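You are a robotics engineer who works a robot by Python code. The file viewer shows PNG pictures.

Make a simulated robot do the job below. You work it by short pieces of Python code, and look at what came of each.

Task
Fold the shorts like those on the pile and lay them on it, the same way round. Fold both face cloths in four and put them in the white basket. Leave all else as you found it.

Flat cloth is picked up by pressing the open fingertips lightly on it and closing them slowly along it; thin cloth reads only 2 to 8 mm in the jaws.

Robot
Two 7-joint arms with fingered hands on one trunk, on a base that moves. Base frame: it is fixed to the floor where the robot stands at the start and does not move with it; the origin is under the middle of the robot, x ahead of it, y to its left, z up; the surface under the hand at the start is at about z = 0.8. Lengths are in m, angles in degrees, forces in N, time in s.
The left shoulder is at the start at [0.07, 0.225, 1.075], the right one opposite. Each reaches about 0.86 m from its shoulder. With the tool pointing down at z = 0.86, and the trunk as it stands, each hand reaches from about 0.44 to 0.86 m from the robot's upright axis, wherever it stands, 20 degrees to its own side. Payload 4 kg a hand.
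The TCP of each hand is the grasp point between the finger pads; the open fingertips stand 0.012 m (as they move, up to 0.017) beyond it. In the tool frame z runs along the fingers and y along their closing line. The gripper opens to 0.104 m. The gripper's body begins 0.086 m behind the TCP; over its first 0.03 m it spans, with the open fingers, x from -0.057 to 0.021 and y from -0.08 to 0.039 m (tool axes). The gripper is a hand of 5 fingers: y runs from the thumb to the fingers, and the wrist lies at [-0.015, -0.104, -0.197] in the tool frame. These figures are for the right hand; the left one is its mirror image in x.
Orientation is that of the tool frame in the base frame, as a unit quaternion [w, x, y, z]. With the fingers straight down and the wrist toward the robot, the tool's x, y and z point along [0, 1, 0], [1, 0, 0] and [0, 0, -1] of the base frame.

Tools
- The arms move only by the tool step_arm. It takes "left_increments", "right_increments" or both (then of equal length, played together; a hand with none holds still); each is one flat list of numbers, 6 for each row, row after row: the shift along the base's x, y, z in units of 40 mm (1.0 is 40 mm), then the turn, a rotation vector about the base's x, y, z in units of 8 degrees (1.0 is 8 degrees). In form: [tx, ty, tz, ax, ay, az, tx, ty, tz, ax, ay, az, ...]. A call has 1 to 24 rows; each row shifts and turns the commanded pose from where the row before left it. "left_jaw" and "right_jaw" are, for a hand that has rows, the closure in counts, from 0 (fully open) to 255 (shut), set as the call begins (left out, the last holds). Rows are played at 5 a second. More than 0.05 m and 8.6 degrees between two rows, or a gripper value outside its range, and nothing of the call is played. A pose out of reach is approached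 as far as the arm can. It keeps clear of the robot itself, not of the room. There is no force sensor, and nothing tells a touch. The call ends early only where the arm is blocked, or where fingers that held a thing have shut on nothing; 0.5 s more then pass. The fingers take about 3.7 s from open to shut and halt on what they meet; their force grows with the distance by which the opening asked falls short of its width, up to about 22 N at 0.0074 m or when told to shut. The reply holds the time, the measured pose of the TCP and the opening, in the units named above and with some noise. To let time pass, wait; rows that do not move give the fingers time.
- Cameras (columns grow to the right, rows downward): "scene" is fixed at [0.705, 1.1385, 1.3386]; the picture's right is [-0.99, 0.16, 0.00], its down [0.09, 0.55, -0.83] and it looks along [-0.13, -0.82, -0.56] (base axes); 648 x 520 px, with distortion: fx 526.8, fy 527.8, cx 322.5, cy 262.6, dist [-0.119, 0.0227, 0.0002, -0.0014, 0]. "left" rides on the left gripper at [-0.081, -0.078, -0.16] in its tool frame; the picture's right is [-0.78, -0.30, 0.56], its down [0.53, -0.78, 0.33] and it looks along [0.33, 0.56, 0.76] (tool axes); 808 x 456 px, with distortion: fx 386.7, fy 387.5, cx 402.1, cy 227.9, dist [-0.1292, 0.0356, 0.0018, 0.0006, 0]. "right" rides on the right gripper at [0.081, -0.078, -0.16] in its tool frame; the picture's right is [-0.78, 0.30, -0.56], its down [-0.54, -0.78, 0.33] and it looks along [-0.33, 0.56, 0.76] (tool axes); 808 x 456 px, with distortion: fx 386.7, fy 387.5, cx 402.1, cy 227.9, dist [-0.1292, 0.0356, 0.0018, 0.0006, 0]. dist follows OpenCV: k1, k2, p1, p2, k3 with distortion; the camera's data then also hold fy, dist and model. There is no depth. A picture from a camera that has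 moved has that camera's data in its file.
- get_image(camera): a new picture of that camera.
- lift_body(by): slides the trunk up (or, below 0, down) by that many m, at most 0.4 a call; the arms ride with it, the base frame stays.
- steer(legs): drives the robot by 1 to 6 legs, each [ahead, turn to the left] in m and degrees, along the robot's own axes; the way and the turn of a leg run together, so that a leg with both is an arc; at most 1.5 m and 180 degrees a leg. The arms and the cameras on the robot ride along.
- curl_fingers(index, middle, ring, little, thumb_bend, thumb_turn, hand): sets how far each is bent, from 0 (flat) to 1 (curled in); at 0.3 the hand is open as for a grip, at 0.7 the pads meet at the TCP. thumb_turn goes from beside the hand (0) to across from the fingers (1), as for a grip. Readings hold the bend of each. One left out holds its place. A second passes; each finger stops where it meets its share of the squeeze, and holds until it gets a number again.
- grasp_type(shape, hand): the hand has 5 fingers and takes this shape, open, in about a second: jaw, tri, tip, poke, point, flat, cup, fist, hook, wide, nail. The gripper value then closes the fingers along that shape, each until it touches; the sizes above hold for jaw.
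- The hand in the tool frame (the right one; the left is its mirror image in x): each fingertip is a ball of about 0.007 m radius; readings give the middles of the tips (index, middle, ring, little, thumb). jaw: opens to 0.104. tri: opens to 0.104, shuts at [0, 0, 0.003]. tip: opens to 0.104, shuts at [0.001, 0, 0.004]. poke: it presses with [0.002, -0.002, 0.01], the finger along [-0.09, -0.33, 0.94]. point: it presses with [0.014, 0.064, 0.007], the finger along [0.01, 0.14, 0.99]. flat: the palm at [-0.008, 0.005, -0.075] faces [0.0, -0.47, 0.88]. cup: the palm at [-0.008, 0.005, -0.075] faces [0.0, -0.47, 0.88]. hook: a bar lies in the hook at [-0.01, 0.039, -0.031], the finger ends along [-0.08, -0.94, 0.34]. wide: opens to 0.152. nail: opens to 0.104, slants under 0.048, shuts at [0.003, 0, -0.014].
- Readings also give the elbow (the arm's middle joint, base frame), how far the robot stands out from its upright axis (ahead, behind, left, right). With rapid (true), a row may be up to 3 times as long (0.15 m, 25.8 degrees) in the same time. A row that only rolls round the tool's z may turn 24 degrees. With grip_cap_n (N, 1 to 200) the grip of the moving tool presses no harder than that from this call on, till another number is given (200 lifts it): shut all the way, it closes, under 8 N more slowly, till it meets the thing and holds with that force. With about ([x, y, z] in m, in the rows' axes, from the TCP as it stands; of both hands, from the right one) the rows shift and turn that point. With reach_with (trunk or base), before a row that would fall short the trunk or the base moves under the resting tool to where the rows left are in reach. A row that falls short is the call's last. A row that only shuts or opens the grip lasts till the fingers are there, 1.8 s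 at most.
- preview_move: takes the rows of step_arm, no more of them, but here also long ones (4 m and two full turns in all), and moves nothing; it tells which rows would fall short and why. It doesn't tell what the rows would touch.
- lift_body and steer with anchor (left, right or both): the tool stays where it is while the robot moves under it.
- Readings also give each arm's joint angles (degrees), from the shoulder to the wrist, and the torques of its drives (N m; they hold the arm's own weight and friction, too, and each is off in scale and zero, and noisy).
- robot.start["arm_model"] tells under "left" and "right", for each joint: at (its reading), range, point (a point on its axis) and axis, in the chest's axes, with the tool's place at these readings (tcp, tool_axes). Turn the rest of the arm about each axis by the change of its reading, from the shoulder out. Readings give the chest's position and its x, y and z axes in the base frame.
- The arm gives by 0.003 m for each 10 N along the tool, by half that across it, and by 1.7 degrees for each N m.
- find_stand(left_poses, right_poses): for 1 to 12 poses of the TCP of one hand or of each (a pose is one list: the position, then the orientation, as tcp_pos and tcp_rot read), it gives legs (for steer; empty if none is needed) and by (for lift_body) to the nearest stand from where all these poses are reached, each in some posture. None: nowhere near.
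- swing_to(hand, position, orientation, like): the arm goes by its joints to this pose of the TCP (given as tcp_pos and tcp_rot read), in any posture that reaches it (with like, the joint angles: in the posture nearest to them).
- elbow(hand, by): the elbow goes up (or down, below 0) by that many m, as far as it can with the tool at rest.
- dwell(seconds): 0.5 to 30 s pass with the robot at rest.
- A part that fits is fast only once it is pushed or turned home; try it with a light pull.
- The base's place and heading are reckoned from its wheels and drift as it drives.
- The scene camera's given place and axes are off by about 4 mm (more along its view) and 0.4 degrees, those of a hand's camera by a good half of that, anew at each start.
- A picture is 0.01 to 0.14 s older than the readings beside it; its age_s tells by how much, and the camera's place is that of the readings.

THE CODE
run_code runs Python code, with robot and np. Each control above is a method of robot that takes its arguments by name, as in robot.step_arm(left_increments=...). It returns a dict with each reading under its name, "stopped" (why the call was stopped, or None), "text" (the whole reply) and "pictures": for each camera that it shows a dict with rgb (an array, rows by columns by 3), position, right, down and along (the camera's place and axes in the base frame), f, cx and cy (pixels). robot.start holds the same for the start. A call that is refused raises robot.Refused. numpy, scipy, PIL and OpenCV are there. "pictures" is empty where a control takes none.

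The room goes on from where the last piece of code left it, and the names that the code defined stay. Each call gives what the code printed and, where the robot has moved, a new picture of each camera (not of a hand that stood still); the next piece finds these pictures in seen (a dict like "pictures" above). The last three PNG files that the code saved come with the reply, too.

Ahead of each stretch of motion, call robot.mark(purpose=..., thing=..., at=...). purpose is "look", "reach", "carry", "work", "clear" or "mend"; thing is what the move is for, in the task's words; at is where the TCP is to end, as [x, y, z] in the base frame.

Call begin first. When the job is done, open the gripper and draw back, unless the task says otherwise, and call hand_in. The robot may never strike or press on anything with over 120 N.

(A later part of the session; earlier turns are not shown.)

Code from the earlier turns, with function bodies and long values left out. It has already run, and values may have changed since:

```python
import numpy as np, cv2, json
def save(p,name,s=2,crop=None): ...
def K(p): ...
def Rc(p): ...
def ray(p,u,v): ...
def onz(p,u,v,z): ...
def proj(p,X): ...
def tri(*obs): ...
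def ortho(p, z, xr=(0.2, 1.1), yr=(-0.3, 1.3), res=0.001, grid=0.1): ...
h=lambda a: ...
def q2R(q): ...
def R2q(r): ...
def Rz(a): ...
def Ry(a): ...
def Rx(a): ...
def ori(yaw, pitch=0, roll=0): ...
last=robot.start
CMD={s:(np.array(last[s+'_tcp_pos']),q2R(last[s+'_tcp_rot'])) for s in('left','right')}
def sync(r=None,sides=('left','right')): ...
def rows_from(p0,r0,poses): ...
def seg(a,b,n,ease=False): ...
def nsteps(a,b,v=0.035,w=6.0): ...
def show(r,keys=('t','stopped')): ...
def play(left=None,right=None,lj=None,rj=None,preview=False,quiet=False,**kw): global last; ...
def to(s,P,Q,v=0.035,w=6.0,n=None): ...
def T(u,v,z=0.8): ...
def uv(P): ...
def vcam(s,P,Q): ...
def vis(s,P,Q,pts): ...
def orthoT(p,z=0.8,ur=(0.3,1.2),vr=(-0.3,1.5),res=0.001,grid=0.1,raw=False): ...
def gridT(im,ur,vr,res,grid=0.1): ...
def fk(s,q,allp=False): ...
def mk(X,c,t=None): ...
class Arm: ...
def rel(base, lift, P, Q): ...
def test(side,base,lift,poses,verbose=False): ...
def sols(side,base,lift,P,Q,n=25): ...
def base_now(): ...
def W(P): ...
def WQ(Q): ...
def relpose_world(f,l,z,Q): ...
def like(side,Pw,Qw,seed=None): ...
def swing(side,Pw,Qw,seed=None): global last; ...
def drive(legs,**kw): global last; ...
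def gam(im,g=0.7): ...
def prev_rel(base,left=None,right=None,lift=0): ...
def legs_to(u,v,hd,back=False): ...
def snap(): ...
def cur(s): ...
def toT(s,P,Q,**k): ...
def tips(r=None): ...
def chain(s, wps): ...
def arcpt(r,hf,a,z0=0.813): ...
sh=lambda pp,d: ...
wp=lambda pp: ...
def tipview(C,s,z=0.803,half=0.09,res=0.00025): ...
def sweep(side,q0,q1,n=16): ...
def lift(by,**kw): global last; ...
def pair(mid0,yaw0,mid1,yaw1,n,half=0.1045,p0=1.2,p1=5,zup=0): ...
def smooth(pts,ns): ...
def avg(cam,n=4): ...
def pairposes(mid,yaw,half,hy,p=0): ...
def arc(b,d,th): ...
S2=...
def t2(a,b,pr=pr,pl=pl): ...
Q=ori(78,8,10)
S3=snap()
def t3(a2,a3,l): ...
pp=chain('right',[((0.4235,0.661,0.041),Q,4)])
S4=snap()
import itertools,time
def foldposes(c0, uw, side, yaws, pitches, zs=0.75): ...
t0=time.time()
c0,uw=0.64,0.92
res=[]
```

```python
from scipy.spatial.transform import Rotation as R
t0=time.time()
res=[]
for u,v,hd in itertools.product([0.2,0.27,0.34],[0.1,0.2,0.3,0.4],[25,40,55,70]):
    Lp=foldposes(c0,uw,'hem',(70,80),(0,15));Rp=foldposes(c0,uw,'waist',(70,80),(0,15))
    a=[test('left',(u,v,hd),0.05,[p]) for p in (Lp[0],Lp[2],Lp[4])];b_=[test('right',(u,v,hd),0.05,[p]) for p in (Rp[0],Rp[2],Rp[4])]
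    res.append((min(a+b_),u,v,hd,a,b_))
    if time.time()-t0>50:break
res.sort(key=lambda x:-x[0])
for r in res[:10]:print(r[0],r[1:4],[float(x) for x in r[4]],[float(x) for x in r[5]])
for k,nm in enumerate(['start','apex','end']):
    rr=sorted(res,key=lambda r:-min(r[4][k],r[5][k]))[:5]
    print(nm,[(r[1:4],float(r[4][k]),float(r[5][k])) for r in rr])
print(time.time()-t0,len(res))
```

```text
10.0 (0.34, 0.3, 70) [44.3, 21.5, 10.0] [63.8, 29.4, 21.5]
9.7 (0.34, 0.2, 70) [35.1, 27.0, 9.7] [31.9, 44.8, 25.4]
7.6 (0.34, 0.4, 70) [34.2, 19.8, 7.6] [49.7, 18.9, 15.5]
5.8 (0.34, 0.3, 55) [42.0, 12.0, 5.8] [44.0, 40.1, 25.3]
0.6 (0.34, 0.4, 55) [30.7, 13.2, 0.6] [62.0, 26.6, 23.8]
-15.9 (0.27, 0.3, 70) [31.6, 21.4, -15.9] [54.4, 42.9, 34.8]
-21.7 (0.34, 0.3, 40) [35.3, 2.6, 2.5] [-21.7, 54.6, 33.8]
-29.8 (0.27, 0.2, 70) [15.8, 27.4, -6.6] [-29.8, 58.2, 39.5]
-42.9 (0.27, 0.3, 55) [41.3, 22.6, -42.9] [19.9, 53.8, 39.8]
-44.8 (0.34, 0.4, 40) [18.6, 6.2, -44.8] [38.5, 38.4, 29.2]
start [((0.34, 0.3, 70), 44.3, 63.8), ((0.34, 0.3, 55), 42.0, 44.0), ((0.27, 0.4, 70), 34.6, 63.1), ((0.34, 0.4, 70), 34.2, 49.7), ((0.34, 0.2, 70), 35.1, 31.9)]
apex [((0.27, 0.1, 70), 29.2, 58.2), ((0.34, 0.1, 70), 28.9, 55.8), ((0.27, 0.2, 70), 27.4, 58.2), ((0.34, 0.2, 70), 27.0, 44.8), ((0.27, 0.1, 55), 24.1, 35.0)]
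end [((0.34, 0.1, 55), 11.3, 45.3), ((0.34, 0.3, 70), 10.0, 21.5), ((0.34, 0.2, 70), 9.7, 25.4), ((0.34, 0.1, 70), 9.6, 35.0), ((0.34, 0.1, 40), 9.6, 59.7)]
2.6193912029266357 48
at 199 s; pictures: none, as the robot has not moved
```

```python
UC=0.74;HALF=0.17
def layposes(mids,yl,yr,pl_,pr_):
    Lq=[((UC-HALF,v,z),ori(yl,pl_)) for v,z in mids];Rq=[((UC+HALF,v,z),ori(yr,pr_)) for v,z in mids]
    return Lq,Rq
m1=[(0.32,1.285),(0.44,1.19),(0.56,1.095)];m2=[(0.56,1.095),(0.72,0.965),(0.885,0.822)]
t0=time.time()
for nm,ms,us,vs,hs in [('s1',m1,[0.12,0.18,0.24],[0.0,0.08,0.16,0.24],[20,35,50]),('s2',m2,[0.28,0.34],[0.3,0.38,0.46,0.54],[35,50,65])]:
  for lf in (0.12,0.22):
    res=[]
    for u,v,hd in itertools.product(us,vs,hs):
        bl=max((test('left',(u,v,hd),lf,layposes(ms,y,y,p,p)[0]),y,p) for y in (60,75) for p in (20,))
        br=max((test('right',(u,v,hd),lf,layposes(ms,y,y,p,p)[1]),y,p) for y in (60,75) for p in (20,))
        res.append((float(min(bl[0],br[0])),(u,v,hd),bl,br))
    res.sort(key=lambda x:-x[0])
    print(nm,lf)
    for r in res[:6]:print('  ',r[0],r[1],[float(x) for x in r[2]],[float(x) for x in r[3]])
print(time.time()-t0)
```

```text
s1 0.12
   20.1 (0.24, 0.0, 50) [20.1, 60.0, 20.0] [24.8, 60.0, 20.0]
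   17.6 (0.24, 0.08, 50) [17.6, 60.0, 20.0] [43.0, 75.0, 20.0]
   13.7 (0.18, 0.08, 50) [13.7, 60.0, 20.0] [39.6, 60.0, 20.0]
   12.8 (0.24, 0.08, 35) [12.8, 60.0, 20.0] [21.6, 60.0, 20.0]
   11.9 (0.18, 0.16, 35) [11.9, 60.0, 20.0] [34.7, 60.0, 20.0]
   11.6 (0.24, 0.16, 50) [11.6, 60.0, 20.0] [39.9, 60.0, 20.0]
s1 0.22
   22.2 (0.24, 0.0, 50) [22.2, 60.0, 20.0] [24.7, 60.0, 20.0]
   17.5 (0.24, 0.08, 50) [17.5, 60.0, 20.0] [51.2, 75.0, 20.0]
   14.4 (0.24, 0.08, 35) [14.4, 60.0, 20.0] [21.6, 60.0, 20.0]
   11.6 (0.18, 0.16, 35) [11.6, 60.0, 20.0] [34.8, 60.0, 20.0]
   11.4 (0.18, 0.08, 50) [11.4, 60.0, 20.0] [39.6, 60.0, 20.0]
   9.9 (0.24, 0.16, 35) [9.9, 60.0, 20.0] [41.7, 60.0, 20.0]
s2 0.12
   13.8 (0.34, 0.3, 65) [13.8, 60.0, 20.0] [20.2, 75.0, 20.0]
   8.5 (0.28, 0.3, 65) [8.5, 60.0, 20.0] [31.1, 75.0, 20.0]
   7.8 (0.34, 0.3, 50) [7.8, 60.0, 20.0] [18.4, 60.0, 20.0]
   6.1 (0.34, 0.38, 50) [6.1, 60.0, 20.0] [21.9, 75.0, 20.0]
   5.0 (0.28, 0.38, 50) [5.0, 60.0, 20.0] [34.4, 75.0, 20.0]
   2.5 (0.34, 0.38, 35) [2.5, 75.0, 20.0] [15.1, 60.0, 20.0]
s2 0.22
   7.2 (0.34, 0.3, 65) [7.2, 60.0, 20.0] [19.8, 75.0, 20.0]
   0.2 (0.34, 0.54, 65) [0.2, 60.0, 20.0] [7.1, 75.0, 20.0]
   -12.9 (0.28, 0.3, 65) [4.7, 60.0, 20.0] [-12.9, 60.0, 20.0]
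   -14.5 (0.28, 0.38, 50) [-14.5, 60.0, 20.0] [-6.9, 60.0, 20.0]
   -21.1 (0.34, 0.38, 50) [-21.1, 60.0, 20.0] [21.9, 75.0, 20.0]
   -30.2 (0.34, 0.38, 35) [-21.1, 75.0, 20.0] [-30.2, 60.0, 20.0]
14.305363655090332
at 199 s; pictures: none, as the robot has not moved
```

```python
am=robot.start['arm_model']['left']
print([j['range'] for j in am['joints']] if isinstance(am,dict) and 'joints' in am else am)
for y,p in [(60,20),(60,0),(45,0),(75,0),(45,10)]:
    print(y,p)
    test('left',(0.2,0.1,45),0.2,layposes(m1,y,y,p,p)[0],verbose=True)
    test('left',(0.34,0.36,55),0.2,layposes(m2,y,y,p,p)[0],verbose=True)
```

```text
{'at': [-36.63, 62.87, 77.42, 131.37, 85.95, -96.6, 14.8], 'range': [[-66.0, 170.0], [-23.0, 147.0], [-147.0, 147.0], [2.0, 144.0], [-164.0, 164.0], [-115.0, 115.0], [-172.0, 172.0]], 'point': [[0.0699, 0.1548, 0.0001], [0.0699, 0.2248, 0.0001], [0.0429, 0.3129, -0.0361], [-0.006, 0.5274, -0.1093], [0.0685, 0.5214, -0.041], [0.216, 0.4678, 0.0997], [0.2489, 0.4677, 0.0556]], 'axis': [[0.0, -1.0, -0.0002], [0.8026, 0.0001, -0.5965], [0.272, -0.8901, 0.3658], [0.6677, -0.0992, -0.7378], [-0.6998, 0.2543, -0.6675], [-0.2061, -0.9666, -0.1522], [-0.599, 0.0016, 0.8008]], 'slides': [False, False, False, False, False, False, False], 'tcp': [0.3197, 0.4525, -0.0979], 'tool_axes': [[0.0015, 1.0, -0.0009], [1.0, -0.0015, -0.0036], [-0.0036, -0.0009, -1.0]]}
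60 20
   left [0.57 0.32 1.28] [141.  -8. -98. 102.  88. -96. 119.] err 0.000 mg 15 elbow z 1.53
   left [0.57 0.44 1.19] [ 123.    6. -107.  113.   66.  -94.  120.] err 0.000 mg 21 elbow z 1.45
   left [0.57 0.56 1.1 ] [  94.   24. -100.  110.   35.  -94.  103.] err 0.000 mg 21 elbow z 1.29
   left [0.57 0.56 1.1 ] [ 126.  -23. -103.  130.   76. -101.  158.] err 0.001 mg 0 elbow z 1.45
   left [0.57 0.72 0.96] [  64.   19. -103.  127.    4. -111.  106.] err 0.000 mg 4 elbow z 1.13
   left [0.57 0.88 0.82] [ 36.  31. -75.  96. -15. -66.  87.] err 0.000 mg 48 elbow z 1.04
60 0
   left [0.57 0.32 1.28] [135.  -2. -95.  93. 100. -93. 107.] err 0.000 mg 21 elbow z 1.51
   left [0.57 0.44 1.19] [ 120.   11. -101.  103.   81.  -88.  105.] err 0.000 mg 27 elbow z 1.43
   left [0.57 0.56 1.1 ] [ 99.  24. -98.  99.  60. -85.  92.] err 0.000 mg 30 elbow z 1.32
   left [0.57 0.56 1.1 ] [ 122.   -9. -100.  128.   82.  -88.  141.] err 0.000 mg 14 elbow z 1.44
   left [0.57 0.72 0.96] [  80.   21. -104.  123.   38.  -94.  111.] err 0.000 mg 21 elbow z 1.22
   left [0.57 0.88 0.82] [ 51.  31. -82.  91.  19. -67.  78.] err 0.000 mg 48 elbow z 1.09
45 0
   left [0.57 0.32 1.28] [132.   3. -91.  98.  94. -89.  96.] err 0.000 mg 26 elbow z 1.49
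   left [0.57 0.44 1.19] [115.  17. -97. 106.  76. -84.  91.] err 0.000 mg 31 elbow z 1.41
   left [0.57 0.56 1.1 ] [ 94.  29. -92. 101.  58. -79.  76.] err 0.000 mg 36 elbow z 1.29
   left [0.57 0.56 1.1 ] [117.  -3. -99. 133.  73. -87. 129.] err 0.000 mg 11 elbow z 1.42
   left [0.57 0.72 0.96] [ 75.  27. -98. 125.  33. -86.  93.] err 0.000 mg 19 elbow z 1.19
   left [0.57 0.88 0.82] [ 50.  34. -81.  92.  24. -56.  62.] err 0.000 mg 52 elbow z 1.10
75 0
   left [0.57 0.32 1.28] [138.  -8. -98.  87. 106. -98. 117.] err 0.000 mg 15 elbow z 1.51
   left [0.57 0.44 1.19] [ 123.    6. -105.   97.   88.  -92.  116.] err 0.000 mg 23 elbow z 1.45
   left [0.57 0.56 1.1 ] [ 103.   19. -103.   94.   66.  -90.  106.] err 0.000 mg 25 elbow z 1.34
   left [0.57 0.56 1.1 ] [ 126.  -13. -102.  123.   93.  -88.  152.] err 0.000 mg 10 elbow z 1.46
   left [0.57 0.72 0.96] [  86.   14. -108.  119.   48.  -99.  129.] err 0.000 mg 16 elbow z 1.24
   left [0.57 0.88 0.82] [ 52.  27. -84.  89.  18. -77.  92.] err 0.000 mg 38 elbow z 1.09
45 10
   left [0.57 0.32 1.28] [134.   2. -92. 105.  86. -89. 103.] err 0.000 mg 25 elbow z 1.50
   left [0.57 0.44 1.19] [115.  17. -98. 113.  65. -85.  99.] err 0.000 mg 30 elbow z 1.41
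   left [0.57 0.56 1.1 ] [ 91.  31. -91. 108.  44. -80.  82.] err 0.000 mg 35 elbow z 1.28
   left [0.57 0.56 1.1 ] [ 118.   -9. -101.  136.   66.  -93.  138.] err 0.000 mg 8 elbow z 1.42
   left [0.57 0.72 0.96] [ 67.  28. -97. 129.  16. -91.  92.] err 0.000 mg 15 elbow z 1.15
   left [0.57 0.88 0.82] [ 44.  36. -79.  96.   7. -53.  70.] err 0.000 mg 48 elbow z 1.08
at 199 s; pictures: none, as the robot has not moved
```

```python
t0=time.time()
c0,uw=0.65,0.92
out={}
for lf in (0.0,0.08):
  res=[]
  for u,v,hd in itertools.product([0.26,0.33],[0.1,0.18,0.26,0.34],[45,55,65,75]):
    Lp=foldposes(c0,uw,'hem',(72,75),(0,-5));Rp=foldposes(c0,uw,'waist',(75,95),(0,5))
    a=[float(test('left',(u,v,hd),lf,[p])) for p in (Lp[0],Lp[2],Lp[4])];b_=[float(test('right',(u,v,hd),lf,[p])) for p in (Rp[0],Rp[2],Rp[4])]
    res.append((min(a+b_),u,v,hd,a,b_))
  res.sort(key=lambda x:-x[0])
  print(lf)
  for r in res[:8]:print(r[0],r[1:4],r[4],r[5])
print(time.time()-t0)
test('left',(0.33,0.2,65),0.0,Lp,verbose=True);test('right',(0.33,0.2,65),0.0,Rp,verbose=True)
print(robot.start['text'][:1500])
```

```text
0.0
-15.2 (0.33, 0.18, 75) [5.2, 28.0, -15.2] [23.6, 46.4, 33.5]
-33.7 (0.33, 0.18, 65) [39.7, 25.0, 2.4] [-33.7, 46.9, 38.1]
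-49.7 (0.33, 0.26, 45) [41.6, 15.0, -33.0] [-49.7, 47.4, 43.1]
-50.4 (0.33, 0.26, 55) [42.1, 20.2, -50.4] [13.3, 47.1, 35.9]
-58.3 (0.26, 0.18, 75) [-46.4, 22.6, -58.3] [-40.5, 45.9, 45.1]
-61.8 (0.26, 0.26, 55) [42.0, 21.9, -61.8] [-50.3, 46.0, 51.9]
-84.2 (0.26, 0.18, 65) [10.1, 25.5, -6.9] [-84.2, 46.1, 53.6]
-85.6 (0.33, 0.1, 75) [-85.6, 28.9, 11.3] [-78.0, 46.9, 42.4]
0.08
8.1 (0.33, 0.34, 75) [35.1, 25.4, 8.1] [65.0, 31.2, 29.5]
-3.5 (0.33, 0.34, 65) [41.1, 20.7, -3.5] [66.5, 36.5, 32.3]
-19.4 (0.33, 0.18, 75) [-19.4, 30.6, 2.7] [-6.0, 55.3, 38.4]
-20.6 (0.33, 0.26, 55) [48.4, 18.1, -20.6] [-19.8, 55.3, 40.8]
-33.9 (0.26, 0.34, 75) [21.9, 14.9, -33.9] [61.4, 46.0, 32.6]
-45.3 (0.33, 0.26, 65) [45.9, 25.7, -45.3] [38.1, 48.5, 35.8]
-47.4 (0.26, 0.34, 65) [37.6, 23.6, -47.4] [48.8, 51.2, 28.6]
-49.1 (0.33, 0.18, 65) [36.0, 27.7, 4.8] [-49.1, 55.5, 42.9]
4.75583553314209
   left [0.51 0.95 0.81] [ 77.  20. -75.  55.  48. -64.  47.] err 0.000 mg 43 elbow z 1.01
   left [0.51 0.8  0.99] [105.  28. -90.  91.  69. -85.  71.] err 0.000 mg 30 elbow z 1.15
   left [0.51 0.65 1.08] [128.  23. -95. 104.  92. -90.  88.] err 0.000 mg 25 elbow z 1.27
   left [0.51 0.5  0.97] [129.   8. -98. 125.  93. -86. 124.] err 0.000 mg 19 elbow z 1.28
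   left [0.51 0.35 0.82] [ 105.  -23. -102.  126.   79.  -97.  160.] err 0.009 mg 0 elbow z 1.15
   right [0.9  0.84 0.81] [ 83.   6. -70.   2.  81. -49. -18.] err 0.015 mg 0 elbow z 1.04
   right [0.9  0.74 0.92] [ 170.  -23.  -38.    2.  110. -115. -172.] err 1.174 mg 0 elbow z 1.37
   right [0.9  0.65 0.98] [ 170.  -23.  -61.    2.   86.  -83. -172.] err 1.220 mg 0 elbow z 1.37
   right [0.9  0.56 0.91] [ 170.  -23.  -68.    2.   78. -104. -172.] err 1.230 mg 0 elbow z 1.37
   right [0.9  0.46 0.82] [ 170.  -23.  -52.    2.   94. -115. -172.] err 1.251 mg 0 elbow z 1.37
t: 0.0
left_tcp_pos: [0.32, 0.4529, 0.9768]
left_tcp_rot: [-0.001, 0.708, 0.706, -0.002]
left_width: 0.1037
left_shape: jaw
left_bend: [0.3, 0.3, 0.3, 0.3, 0.3, 0.97]
left_fingertips: [[-0.0066, 0.0575, 0.0038], [0.011, 0.0596, 0.0045], [0.0278, 0.0598, -0.0002], [0.0433, 0.0574, -0.0195], [0.0002, -0.0591, 0.0016]]
left_joint angles: [-36.6, 62.9, 77.4, 131.4, 86.0, -96.6, 14.8]
left_joint torques: [1.55, 10.67, 4.43, 0.14, -0.2, 0.7, 0.06]
left_elbow: [-0.006, 0.528, 0.966]
right_tcp_pos: [0.5083, 0.0273, 1.0236]
right_tcp_rot: [0.0, 0.708, 0.706, 0.0]
right_width: 0.1037
right_shape: jaw
right_bend: [0.3, 0.3, 0.3, 0.3, 0.3, 0.97]
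right_fingertips: [[0.0061, 0.0579, 0.0034], [-0.0118, 0.059, 0.004], [-0.0285, 0.0591, -0.0004], [-0.0428, 0.0572, -0.0195], [-0.0003, -0.0593, 0.0021]]
right_joint angles: [102.2, 14.5, -77.2, 101.8, -112.6, 100.4, -97.5]
right_joint torques: [12.85, 0.77, 10.47, -1.07, -0.75, -0.22, -0.06]
right_elbow: [0.386, -0.289, 1.148]
trunk travel left (down, up): [-0.57, 0.37]
robot x, y, heading: [0.0025, 0.0002, -0.1]
stands out: [0.58, 0.27, 0.59, 0.35]
chest position: [0.0002, 0.0002, 1.075]
chest axes: [[1.0, 0.0, -0.0001], [0.0, 1.0, -0.0002], [0.0001, 0.0002, 1.0]]
at 199 s; pictures: none, as the robot has not moved
```

```python
PHI=-20.;H0=np.array([0.545,0.675])
def loc(a,b_,z=0.8,H=None,phi=None):
    H=H0 if H is None else H;phi=PHI if phi is None else phi
    p=Rz(phi).apply([a,b_,0]);return np.array([H[0]+p[0],H[1]+p[1],z])
def fp(a,h,y0,y1,p0=0,p1=0):
    Ps=[loc(a,h,0.812),loc(a,0.5*h,0.812+0.55*h),loc(a,0,0.812+0.9*h),loc(a,-0.5*h,0.82+0.5*h),loc(a,-h,0.82)]
    return [(P,ori(y,p)) for P,y,p in zip(Ps,np.linspace(y0,y1,5),np.linspace(p0,p1,5))]
Lf=fp(0.025,0.30,56,80);Rf=fp(0.455,0.185,56,84)
print([p[0].round(3).tolist() for p in Lf]);print([p[0].round(3).tolist() for p in Rf])
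for nm,sl,us,vs in [('first half',slice(0,3),[0.26,0.33],[0.26,0.34,0.42]),('second half',slice(2,5),[0.12,0.18,0.24],[0.02,0.08,0.14])]:
    res=[]
    for u,v,hd in itertools.product(us,vs,[40,50,60]):
        res.append((float(test('left',(u,v,hd),0.03,Lf[sl])),float(test('right',(u,v,hd),0.03,Rf[sl])),(u,v,hd)))
    res.sort(key=lambda x:-min(x[:2]));print(nm,res[:8])
# cross pinch + pile
cpL=[(loc(0.205,-0.03,0.815),ori(-20,0,-4)),(loc(0.205,-0.03,1.12),ori(-20,0,-4))];cpR=[(loc(0.205,-0.25,0.815),ori(-20,0,4)),(loc(0.205,-0.25,1.12),ori(-20,0,4))]
pth=[(0.76,1.125,14),(0.82,1.075,22),(0.76,1.01,24),(0.66,0.97,27),(0.56,0.914,32),(0.50,0.877,36),(0.462,0.853,38)]
plL=[((u,0.2,z),ori(0,p,-4)) for u,z,p in pth];plR=[((u,-0.012,z),ori(0,p,4)) for u,z,p in pth]
res=[]
for u,v,hd in itertools.product([0.0,0.05,0.1],[0.18,0.24,0.3],[-10,0,10]):
    res.append((float(test('left',(u,v,hd),0.1,cpL)),float(test('right',(u,v,hd),0.1,cpR)),float(test('left',(u,v,hd),0.1,plL)),float(test('right',(u,v,hd),0.1,plR)),(u,v,hd)))
res.sort(key=lambda x:-min(x[:4]));print(res[:6])
```

```text
[[0.671, 0.948, 0.812], [0.62, 0.807, 0.977], [0.568, 0.666, 1.082], [0.517, 0.525, 0.97], [0.466, 0.385, 0.82]]
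[[1.036, 0.693, 0.812], [1.004, 0.606, 0.914], [0.973, 0.519, 0.978], [0.941, 0.432, 0.912], [0.909, 0.346, 0.82]]
first half [(25.8, 38.0, (0.33, 0.34, 60)), (25.6, 45.5, (0.33, 0.26, 60)), (24.3, 34.0, (0.33, 0.42, 60)), (23.6, 28.9, (0.26, 0.34, 50)), (22.9, 45.2, (0.26, 0.42, 50)), (22.9, 44.0, (0.33, 0.34, 50)), (22.9, 38.3, (0.33, 0.42, 50)), (22.8, 31.8, (0.33, 0.26, 50))]
second half [(16.0, 33.2, (0.24, 0.08, 60)), (12.0, 35.3, (0.24, 0.14, 50)), (11.5, 47.2, (0.24, 0.14, 60)), (7.3, 18.8, (0.18, 0.14, 60)), (11.7, -61.5, (0.24, 0.08, 40)), (15.1, -64.0, (0.24, 0.02, 50)), (16.4, -66.6, (0.18, 0.08, 50)), (11.3, -108.4, (0.24, 0.02, 40))]
[(39.7, 22.7, 14.7, 11.3, (0.05, 0.3, 0)), (37.2, 12.9, 15.1, 9.4, (0.1, 0.3, -10)), (38.2, 8.2, 23.2, 15.0, (0.05, 0.3, -10)), (38.6, 11.4, 24.8, 7.7, (0.05, 0.24, 0)), (39.3, 23.9, 20.0, 5.7, (0.1, 0.3, 0)), (36.4, 4.6, 15.3, 13.4, (0.0, 0.24, 0))]
at 199 s; pictures: none, as the robot has not moved
```

```python
from scipy.spatial.transform import Slerp
def pairmove(PL1,QL1,PR1,QR1,n,bow=np.zeros(3),ease=True):
    # both hands, keeping the distance between them interpolated (no stretch on the way); table frame targets
    (a0,qa0),(c0_,qc0)=CMD['left'],CMD['right'];a1,c1=W(PL1),W(PR1);qa1,qc1=WQ(QL1),WQ(QR1)
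    m0,m1_=(a0+c0_)/2,(a1+c1)/2;d0,d1=a0-c0_,a1-c1;l0,l1=np.linalg.norm(d0),np.linalg.norm(d1)
    ax=np.cross(d0/l0,d1/l1);ang=np.arctan2(np.linalg.norm(ax),np.dot(d0/l0,d1/l1));ax=ax/(np.linalg.norm(ax)+1e-12)
    sl=Slerp([0,1],R.concatenate([qa0,qa1]));sr=Slerp([0,1],R.concatenate([qc0,qc1]))
    A_,B_=[],[]
    bw=W(bow)-W(np.zeros(3))
    for i in range(1,n+1):
        t=i/n
        if ease:t=0.5*t+0.25*(1-np.cos(np.pi*t))
        t=min(t,1.0)
        m=m0*(1-t)+m1_*t+bw*np.sin(np.pi*t);d=R.from_rotvec(ax*ang*t).apply(d0/l0)*(l0*(1-t)+l1*t)
        A_.append((m+d/2,sl(t)));B_.append((m-d/2,sr(t)))
    return A_,B_
def relT(f,l,z,b=None):
    b=base_now() if b is None else b;p=Rz(b[2]).apply([f,l,0]);return np.array([b[0]+p[0],b[1]+p[1],z])
hd=base_now()[2]
Lp,Rp=pairmove(relT(0.5,0.245,0.42),ori(hd,10),relT(0.5,-0.085,0.42),ori(hd,10),18)
for a,b_ in list(zip(Lp,Rp))[::3]:print(np.round(uv(a[0]),3),np.round(uv(b_[0]),3))
r=play(left=Lp,right=Rp,preview=True)
```

```text
[0.293 0.718 0.334] [0.419 0.658 0.05 ]
[0.245 0.742 0.355] [0.4   0.646 0.094]
[0.182 0.772 0.378] [0.371 0.631 0.161]
[0.117 0.803 0.396] [0.333 0.618 0.242]
[0.062 0.827 0.409] [0.29  0.61  0.324]
[0.023 0.842 0.417] [0.253 0.608 0.39 ]
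every row is in reach
left fingertips at the last pose, as now bent (base frame): [[-0.169, 0.833, 0.416], [-0.182, 0.837, 0.415], [-0.199, 0.844, 0.42], [-0.211, 0.853, 0.432], [-0.179, 0.822, 0.415]]
right fingertips at the last pose, as now bent (base frame): [[0.095, 0.65, 0.416], [0.107, 0.645, 0.415], [0.121, 0.629, 0.42], [0.155, 0.653, 0.439], [0.093, 0.64, 0.415]]
at 203 s; pictures: scene
```

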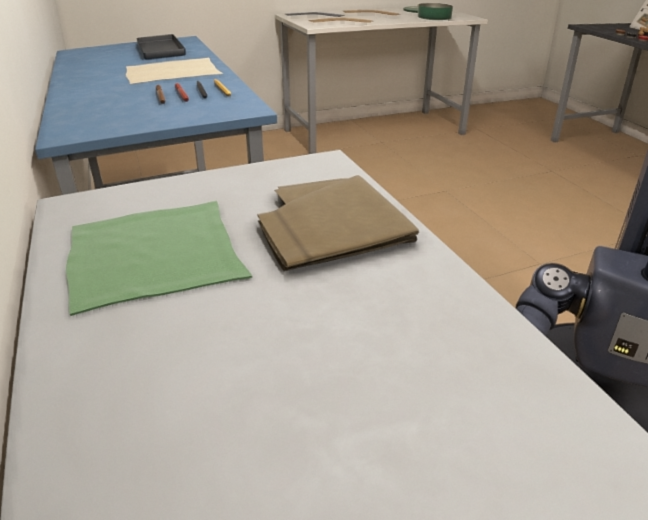

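```python
robot.mark(purpose='mend',thing='shorts (lift them off the floor by both waist corners)',at=list(T(*relT(0.5,-0.085,0.42))))
play(left=Lp,right=Rp)
print(last['text'])
S5=snap()
save(S5['right'],'r5.png',s=1.5);save(S5['left'],'l5.png',s=1.5)
```

```text
t 207.3 stopped None base [-0.2502, 0.2768, 56.2] chest [-0.2504, 0.2798, 0.5655]
  left [-0.1749, 0.8276, 0.4213] err [ 0.0007 -0.001   0.0013] rot err 0.6 w 0.0 q [85.1, 69.0, -77.6, 132.9, 51.3, -75.8, 66.8] elb [-0.573, 0.744, 0.558]
  right [0.0981, 0.6441, 0.4199] err [-0.0005 -0.0009 -0.0001] rot err 0.5 w 0.0 q [116.9, 34.4, -112.0, 128.1, 55.4, -76.3, 101.3] elb [0.26, 0.33, 0.687]
t: 207.3
left_tcp_pos: [-0.1749, 0.8276, 0.4213]
left_tcp_rot: [0.03, 0.291, 0.952, 0.085]
left_width: 0.0
left_shape: jaw
left_bend: [0.68, 0.71, 0.72, 0.72, 0.7, 0.99]
left_fingertips: [[-0.0073, 0.0063, 0.0049], [0.0102, 0.0001, 0.0049], [0.0279, 0.0001, -0.0002], [0.0433, 0.0019, -0.0118], [-0.0055, -0.007, 0.0038]]
left_joint angles: [85.1, 69.0, -77.6, 132.9, 51.3, -75.8, 66.8]
left_joint torques: [10.94, 2.95, 6.22, -1.59, -1.33, -0.7, -0.19]
left_elbow: [-0.573, 0.744, 0.558]
right_tcp_pos: [0.0981, 0.6441, 0.4199]
right_tcp_rot: [0.029, 0.29, 0.953, 0.082]
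right_width: 0.0
right_shape: jaw
right_bend: [0.7, 0.7, 0.72, 0.45, 0.7, 1.0]
right_fingertips: [[0.0057, 0.0023, 0.0042], [-0.0071, 0.0043, 0.0059], [-0.0271, -0.0012, -0.0002], [-0.0422, 0.0404, -0.0122], [0.0017, -0.0092, 0.0037]]
right_joint angles: [116.9, 34.4, -112.0, 128.1, 55.4, -76.3, 101.3]
right_joint torques: [11.33, 0.9, 8.31, -2.49, -0.8, -1.33, -0.18]
right_elbow: [0.26, 0.33, 0.687]
left joints allow a turn about the tool's z of: [230.0, -100.0]
right joints allow a turn about the tool's z of: [90.0, -240.0]
trunk travel left (down, up): [-0.06, 0.88]
robot x, y, heading: [-0.2502, 0.2768, 56.2]
stands out: [0.54, 0.27, 0.59, 0.47]
chest position: [-0.2504, 0.2798, 0.5655]
chest axes: [[0.5558, 0.8313, -0.0005], [-0.8313, 0.5558, 0.0], [0.0002, 0.0004, 1.0]]
at 208 s; pictures: scene, right, left, r5.png, l5.png
```

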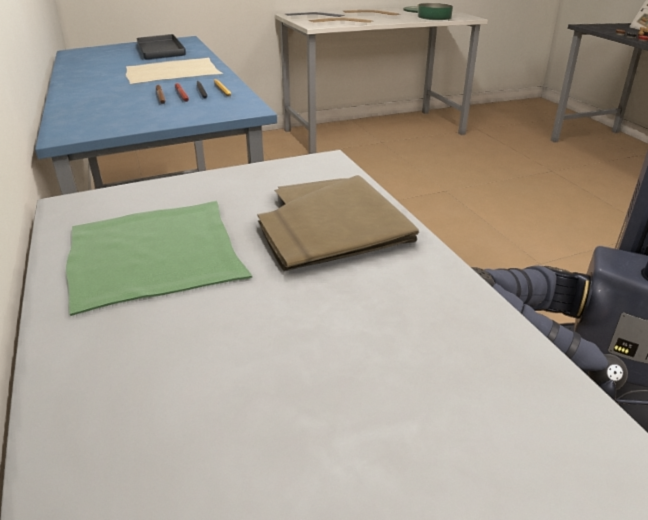

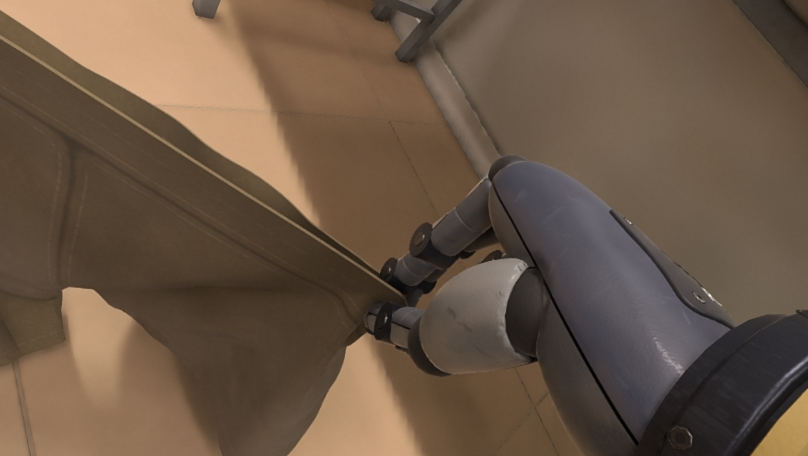

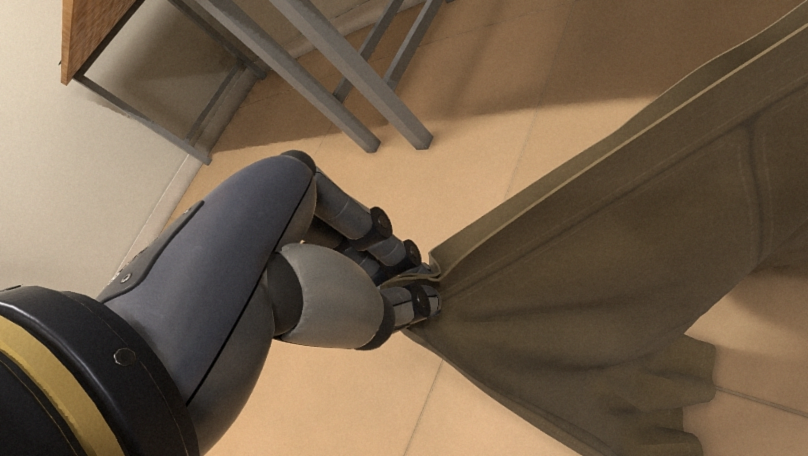

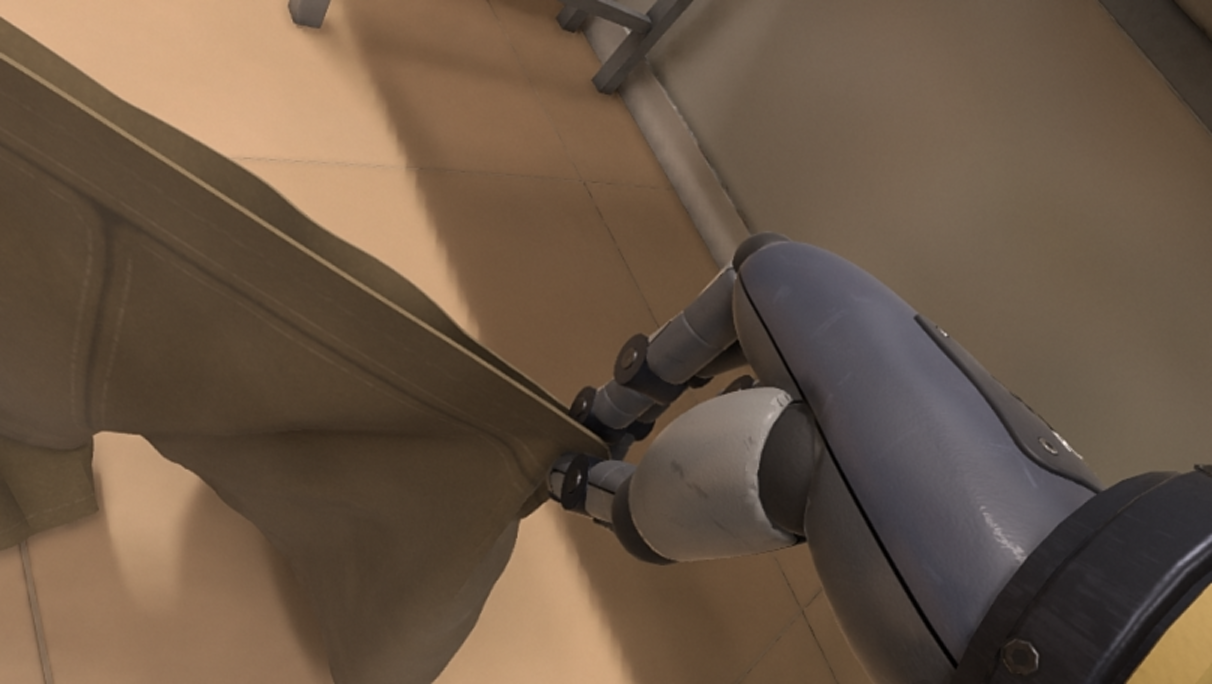

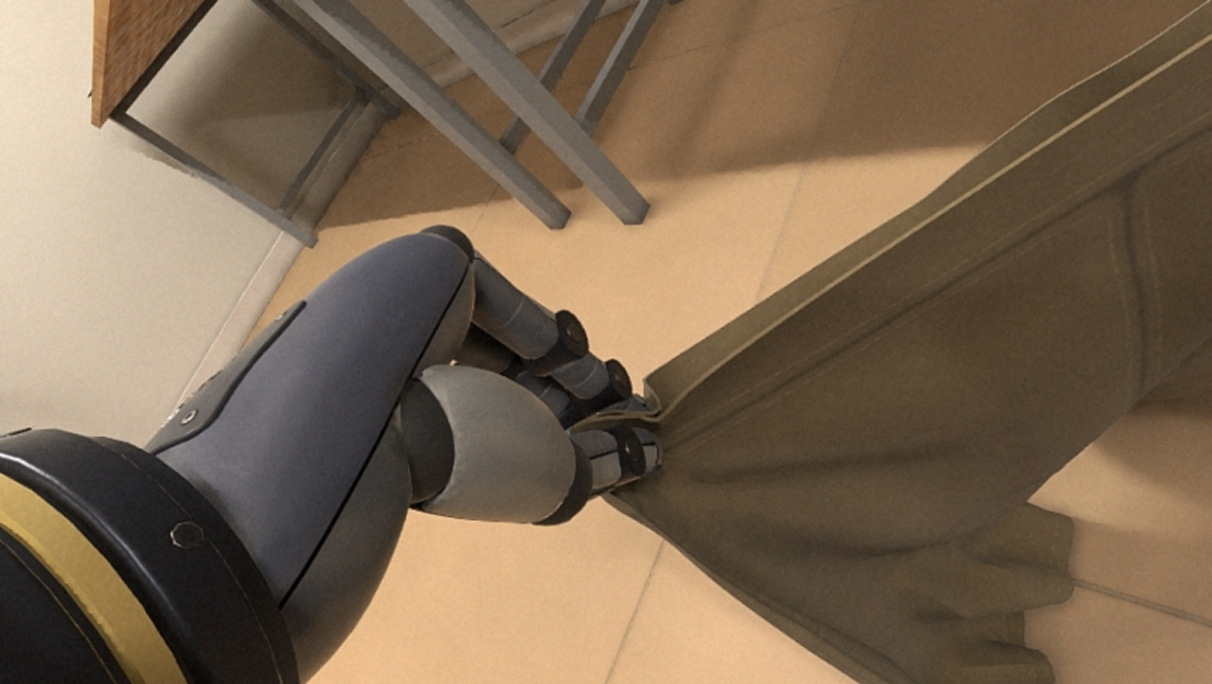

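```python
Lp,Rp=pairmove(relT(0.5,0.241,0.425),ori(hd,10),relT(0.5,-0.081,0.425),ori(hd,10),2)
play(left=Lp,right=Rp)
print(last['left_fingertips'],last['right_fingertips'])
b=base_now();print(b, legs_to(-0.2,0.861,-20))
robot.mark(purpose='carry',thing='shorts (back to the table)',at=list(T(0.258,0.60,0.93)))
drive([[0,47.5]])
print(np.round(uv(last['right_elbow']),3))
lift(0.4)
S6=snap()
save(S6['right'],'r6.png',s=1.5);save(S6['left'],'l6.png',s=1.5)
```

```text
t 209.6 stopped None base [-0.2502, 0.2768, 56.2] chest [-0.2505, 0.2798, 0.5655]
  left [-0.1726, 0.8268, 0.4256] err [-0.0003  0.0004  0.0006] rot err 0.4 w 0.0 q [85.6, 68.2, -77.2, 132.7, 51.9, -76.8, 66.7] elb [-0.569, 0.746, 0.5591]
  right [0.0956, 0.6467, 0.425] err [ 0.0003 -0.0006  0.    ] rot err 0.5 w 0.0 q [117.3, 33.9, -111.3, 127.6, 56.5, -76.5, 100.8] elb [0.2579, 0.332, 0.689]
[[-0.0073, 0.0063, 0.0049], [0.0102, 0.0001, 0.0049], [0.0279, 0.0001, -0.0002], [0.0433, 0.0019, -0.0118], [-0.0055, -0.007, 0.0038]] [[0.0057, 0.0023, 0.0042], [-0.0071, 0.0043, 0.0059], [-0.0271, -0.0012, -0.0002], [-0.0422, 0.0404, -0.0122], [0.0017, -0.0092, 0.0037]]
(np.float64(-0.1849), np.float64(0.3241), 43.800000000000004) [[0, np.float64(47.810985785573365)], [np.float64(0.5371122973829587), 0], [0, np.float64(-111.61098578557338)]]
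t 212.3 stopped None base [-0.2521, 0.276, 106.2] chest [-0.2506, 0.2794, 0.5655]
  left [-0.619, 0.6905, 0.4251] err [0. 0. 0.] rot err 0.0 w 0.0 q [85.6, 68.0, -77.2, 132.8, 51.7, -77.3, 67.3] elb [-0.813, 0.336, 0.559]
  right [-0.3098, 0.781, 0.4251] err [0. 0. 0.] rot err 0.0 w 0.0 q [117.2, 33.8, -111.3, 127.4, 56.4, -76.4, 100.8] elb [0.036, 0.703, 0.689]
 base T [-0.187   0.3237 93.8   ]
[0.186 0.679 0.689]
t 217.6 stopped None base [-0.2521, 0.2761, 106.1] chest [-0.2508, 0.2796, 0.9649]
  left [-0.6189, 0.6908, 0.8246] err [0. 0. 0.] rot err 0.0 w 0.0 q [85.5, 68.0, -77.2, 132.8, 51.8, -77.3, 67.2] elb [-0.812, 0.336, 0.958]
  right [-0.3102, 0.7807, 0.8242] err [0. 0. 0.] rot err 0.0 w 0.0 q [117.2, 33.7, -111.3, 127.4, 56.4, -76.4, 100.9] elb [0.035, 0.703, 1.089]
at 218 s; pictures: scene, right, left, r6.png, l6.png
```

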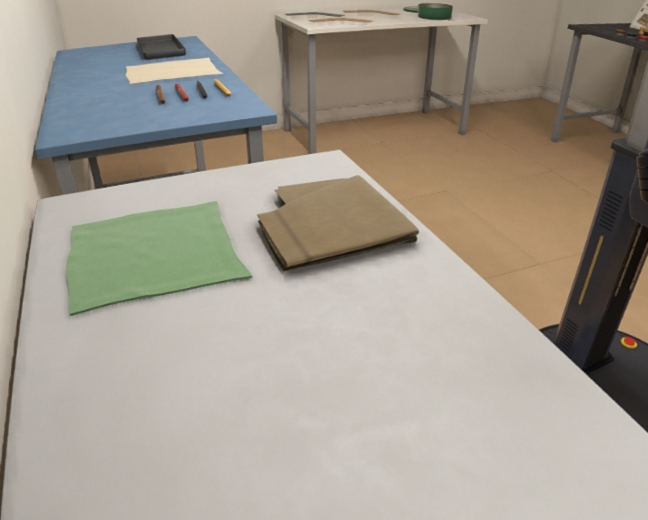

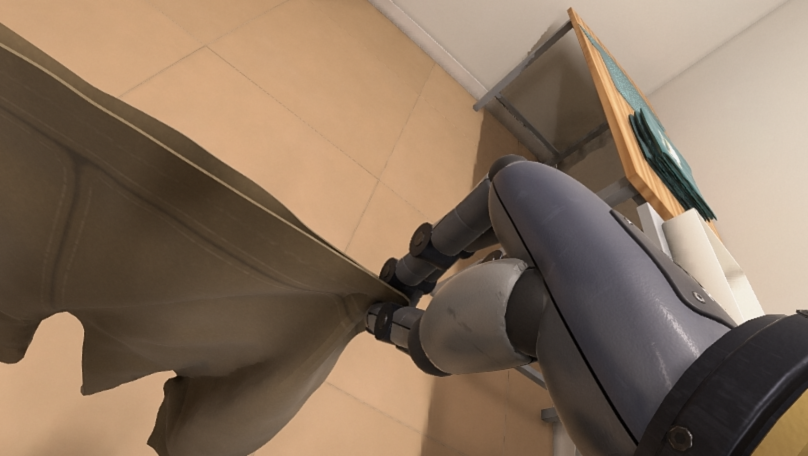

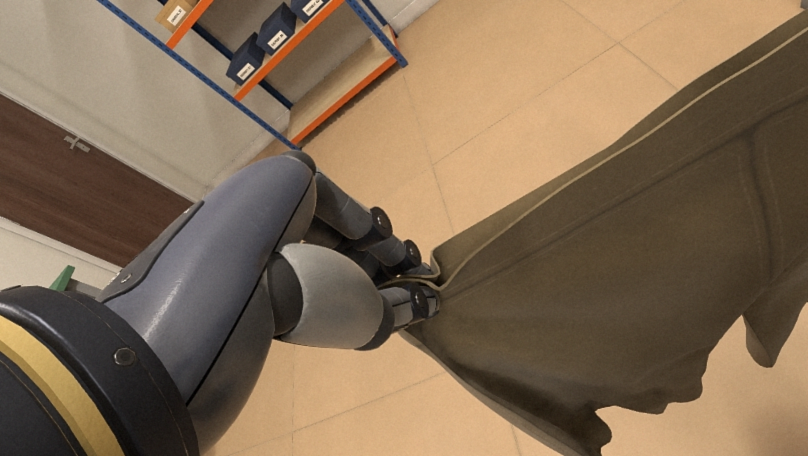

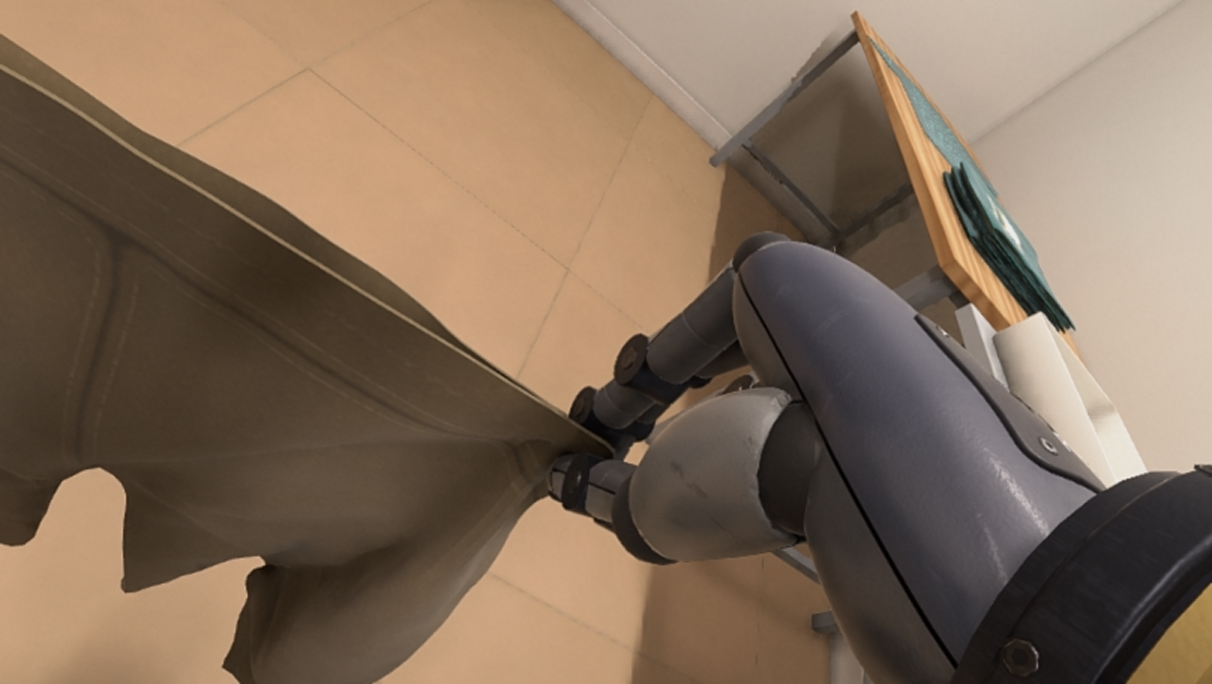

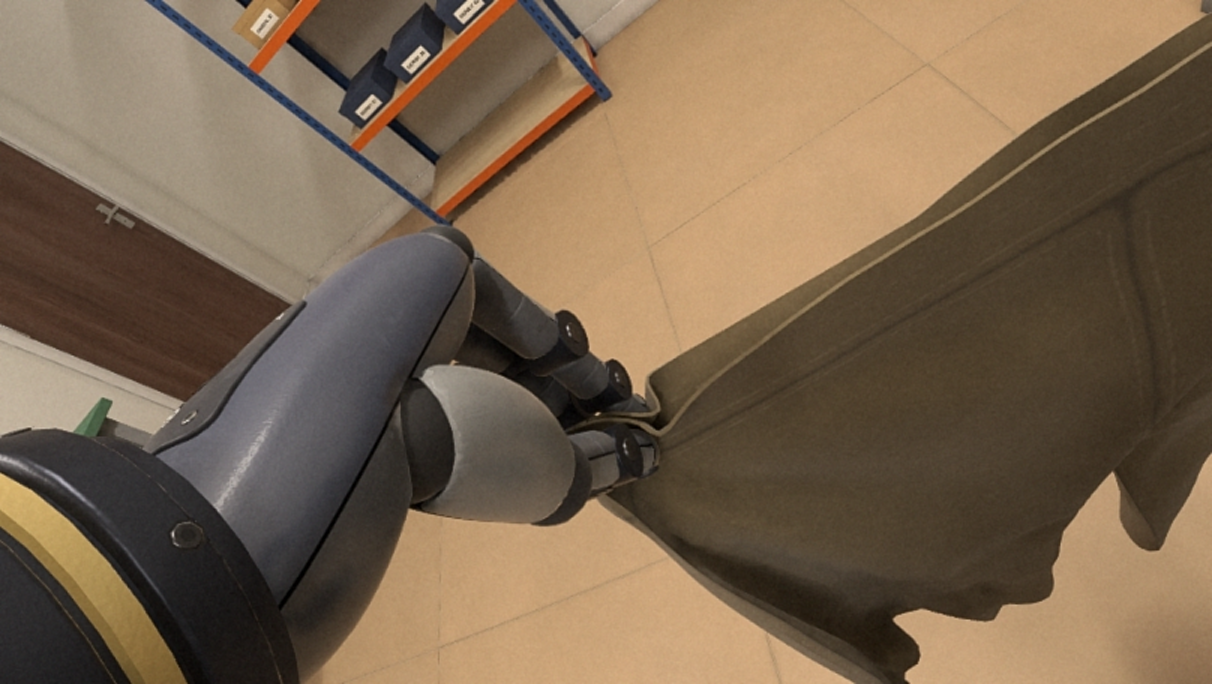

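```python
lift(0.11)
drive([[0.545,0],[0,-112]])
print([np.round(uv(CMD[s][0]),3) for s in ('left','right')])
S7=snap()
save(S7['right'],'r7.png',s=1.5);save(S7['left'],'l7.png',s=1.5)
```

```text
t 222.4 stopped None base [-0.2521, 0.2761, 106.1] chest [-0.2509, 0.2799, 1.0748]
  left [-0.6194, 0.6914, 0.9343] err [0. 0. 0.] rot err 0.0 w 0.0 q [85.7, 68.0, -77.3, 132.7, 51.8, -77.2, 67.2] elb [-0.813, 0.336, 1.069]
  right [-0.3103, 0.7815, 0.9335] err [0. 0. 0.] rot err 0.0 w 0.0 q [117.3, 33.6, -111.5, 127.3, 56.4, -76.2, 101.0] elb [0.035, 0.702, 1.199]
t 230.1 stopped None base [-0.4077, 0.8071, -6.1] chest [-0.4097, 0.8039, 1.0748]
  left [0.1104, 0.9884, 0.9351] err [0. 0. 0.] rot err 0.0 w 0.0 q [85.7, 67.7, -77.3, 132.8, 51.7, -77.5, 67.4] elb [-0.144, 1.302, 1.069]
  right [0.077, 0.6691, 0.9349] err [0. 0. 0.] rot err 0.0 w 0.0 q [117.4, 33.8, -111.3, 127.4, 56.6, -76.2, 100.6] elb [-0.127, 0.379, 1.199]
 base T [ -0.2249   0.8758 -18.5   ]
[array([0.32 , 0.942, 0.935]), array([0.219, 0.637, 0.935])]
at 230 s; pictures: scene, right, left, r7.png, l7.png
```

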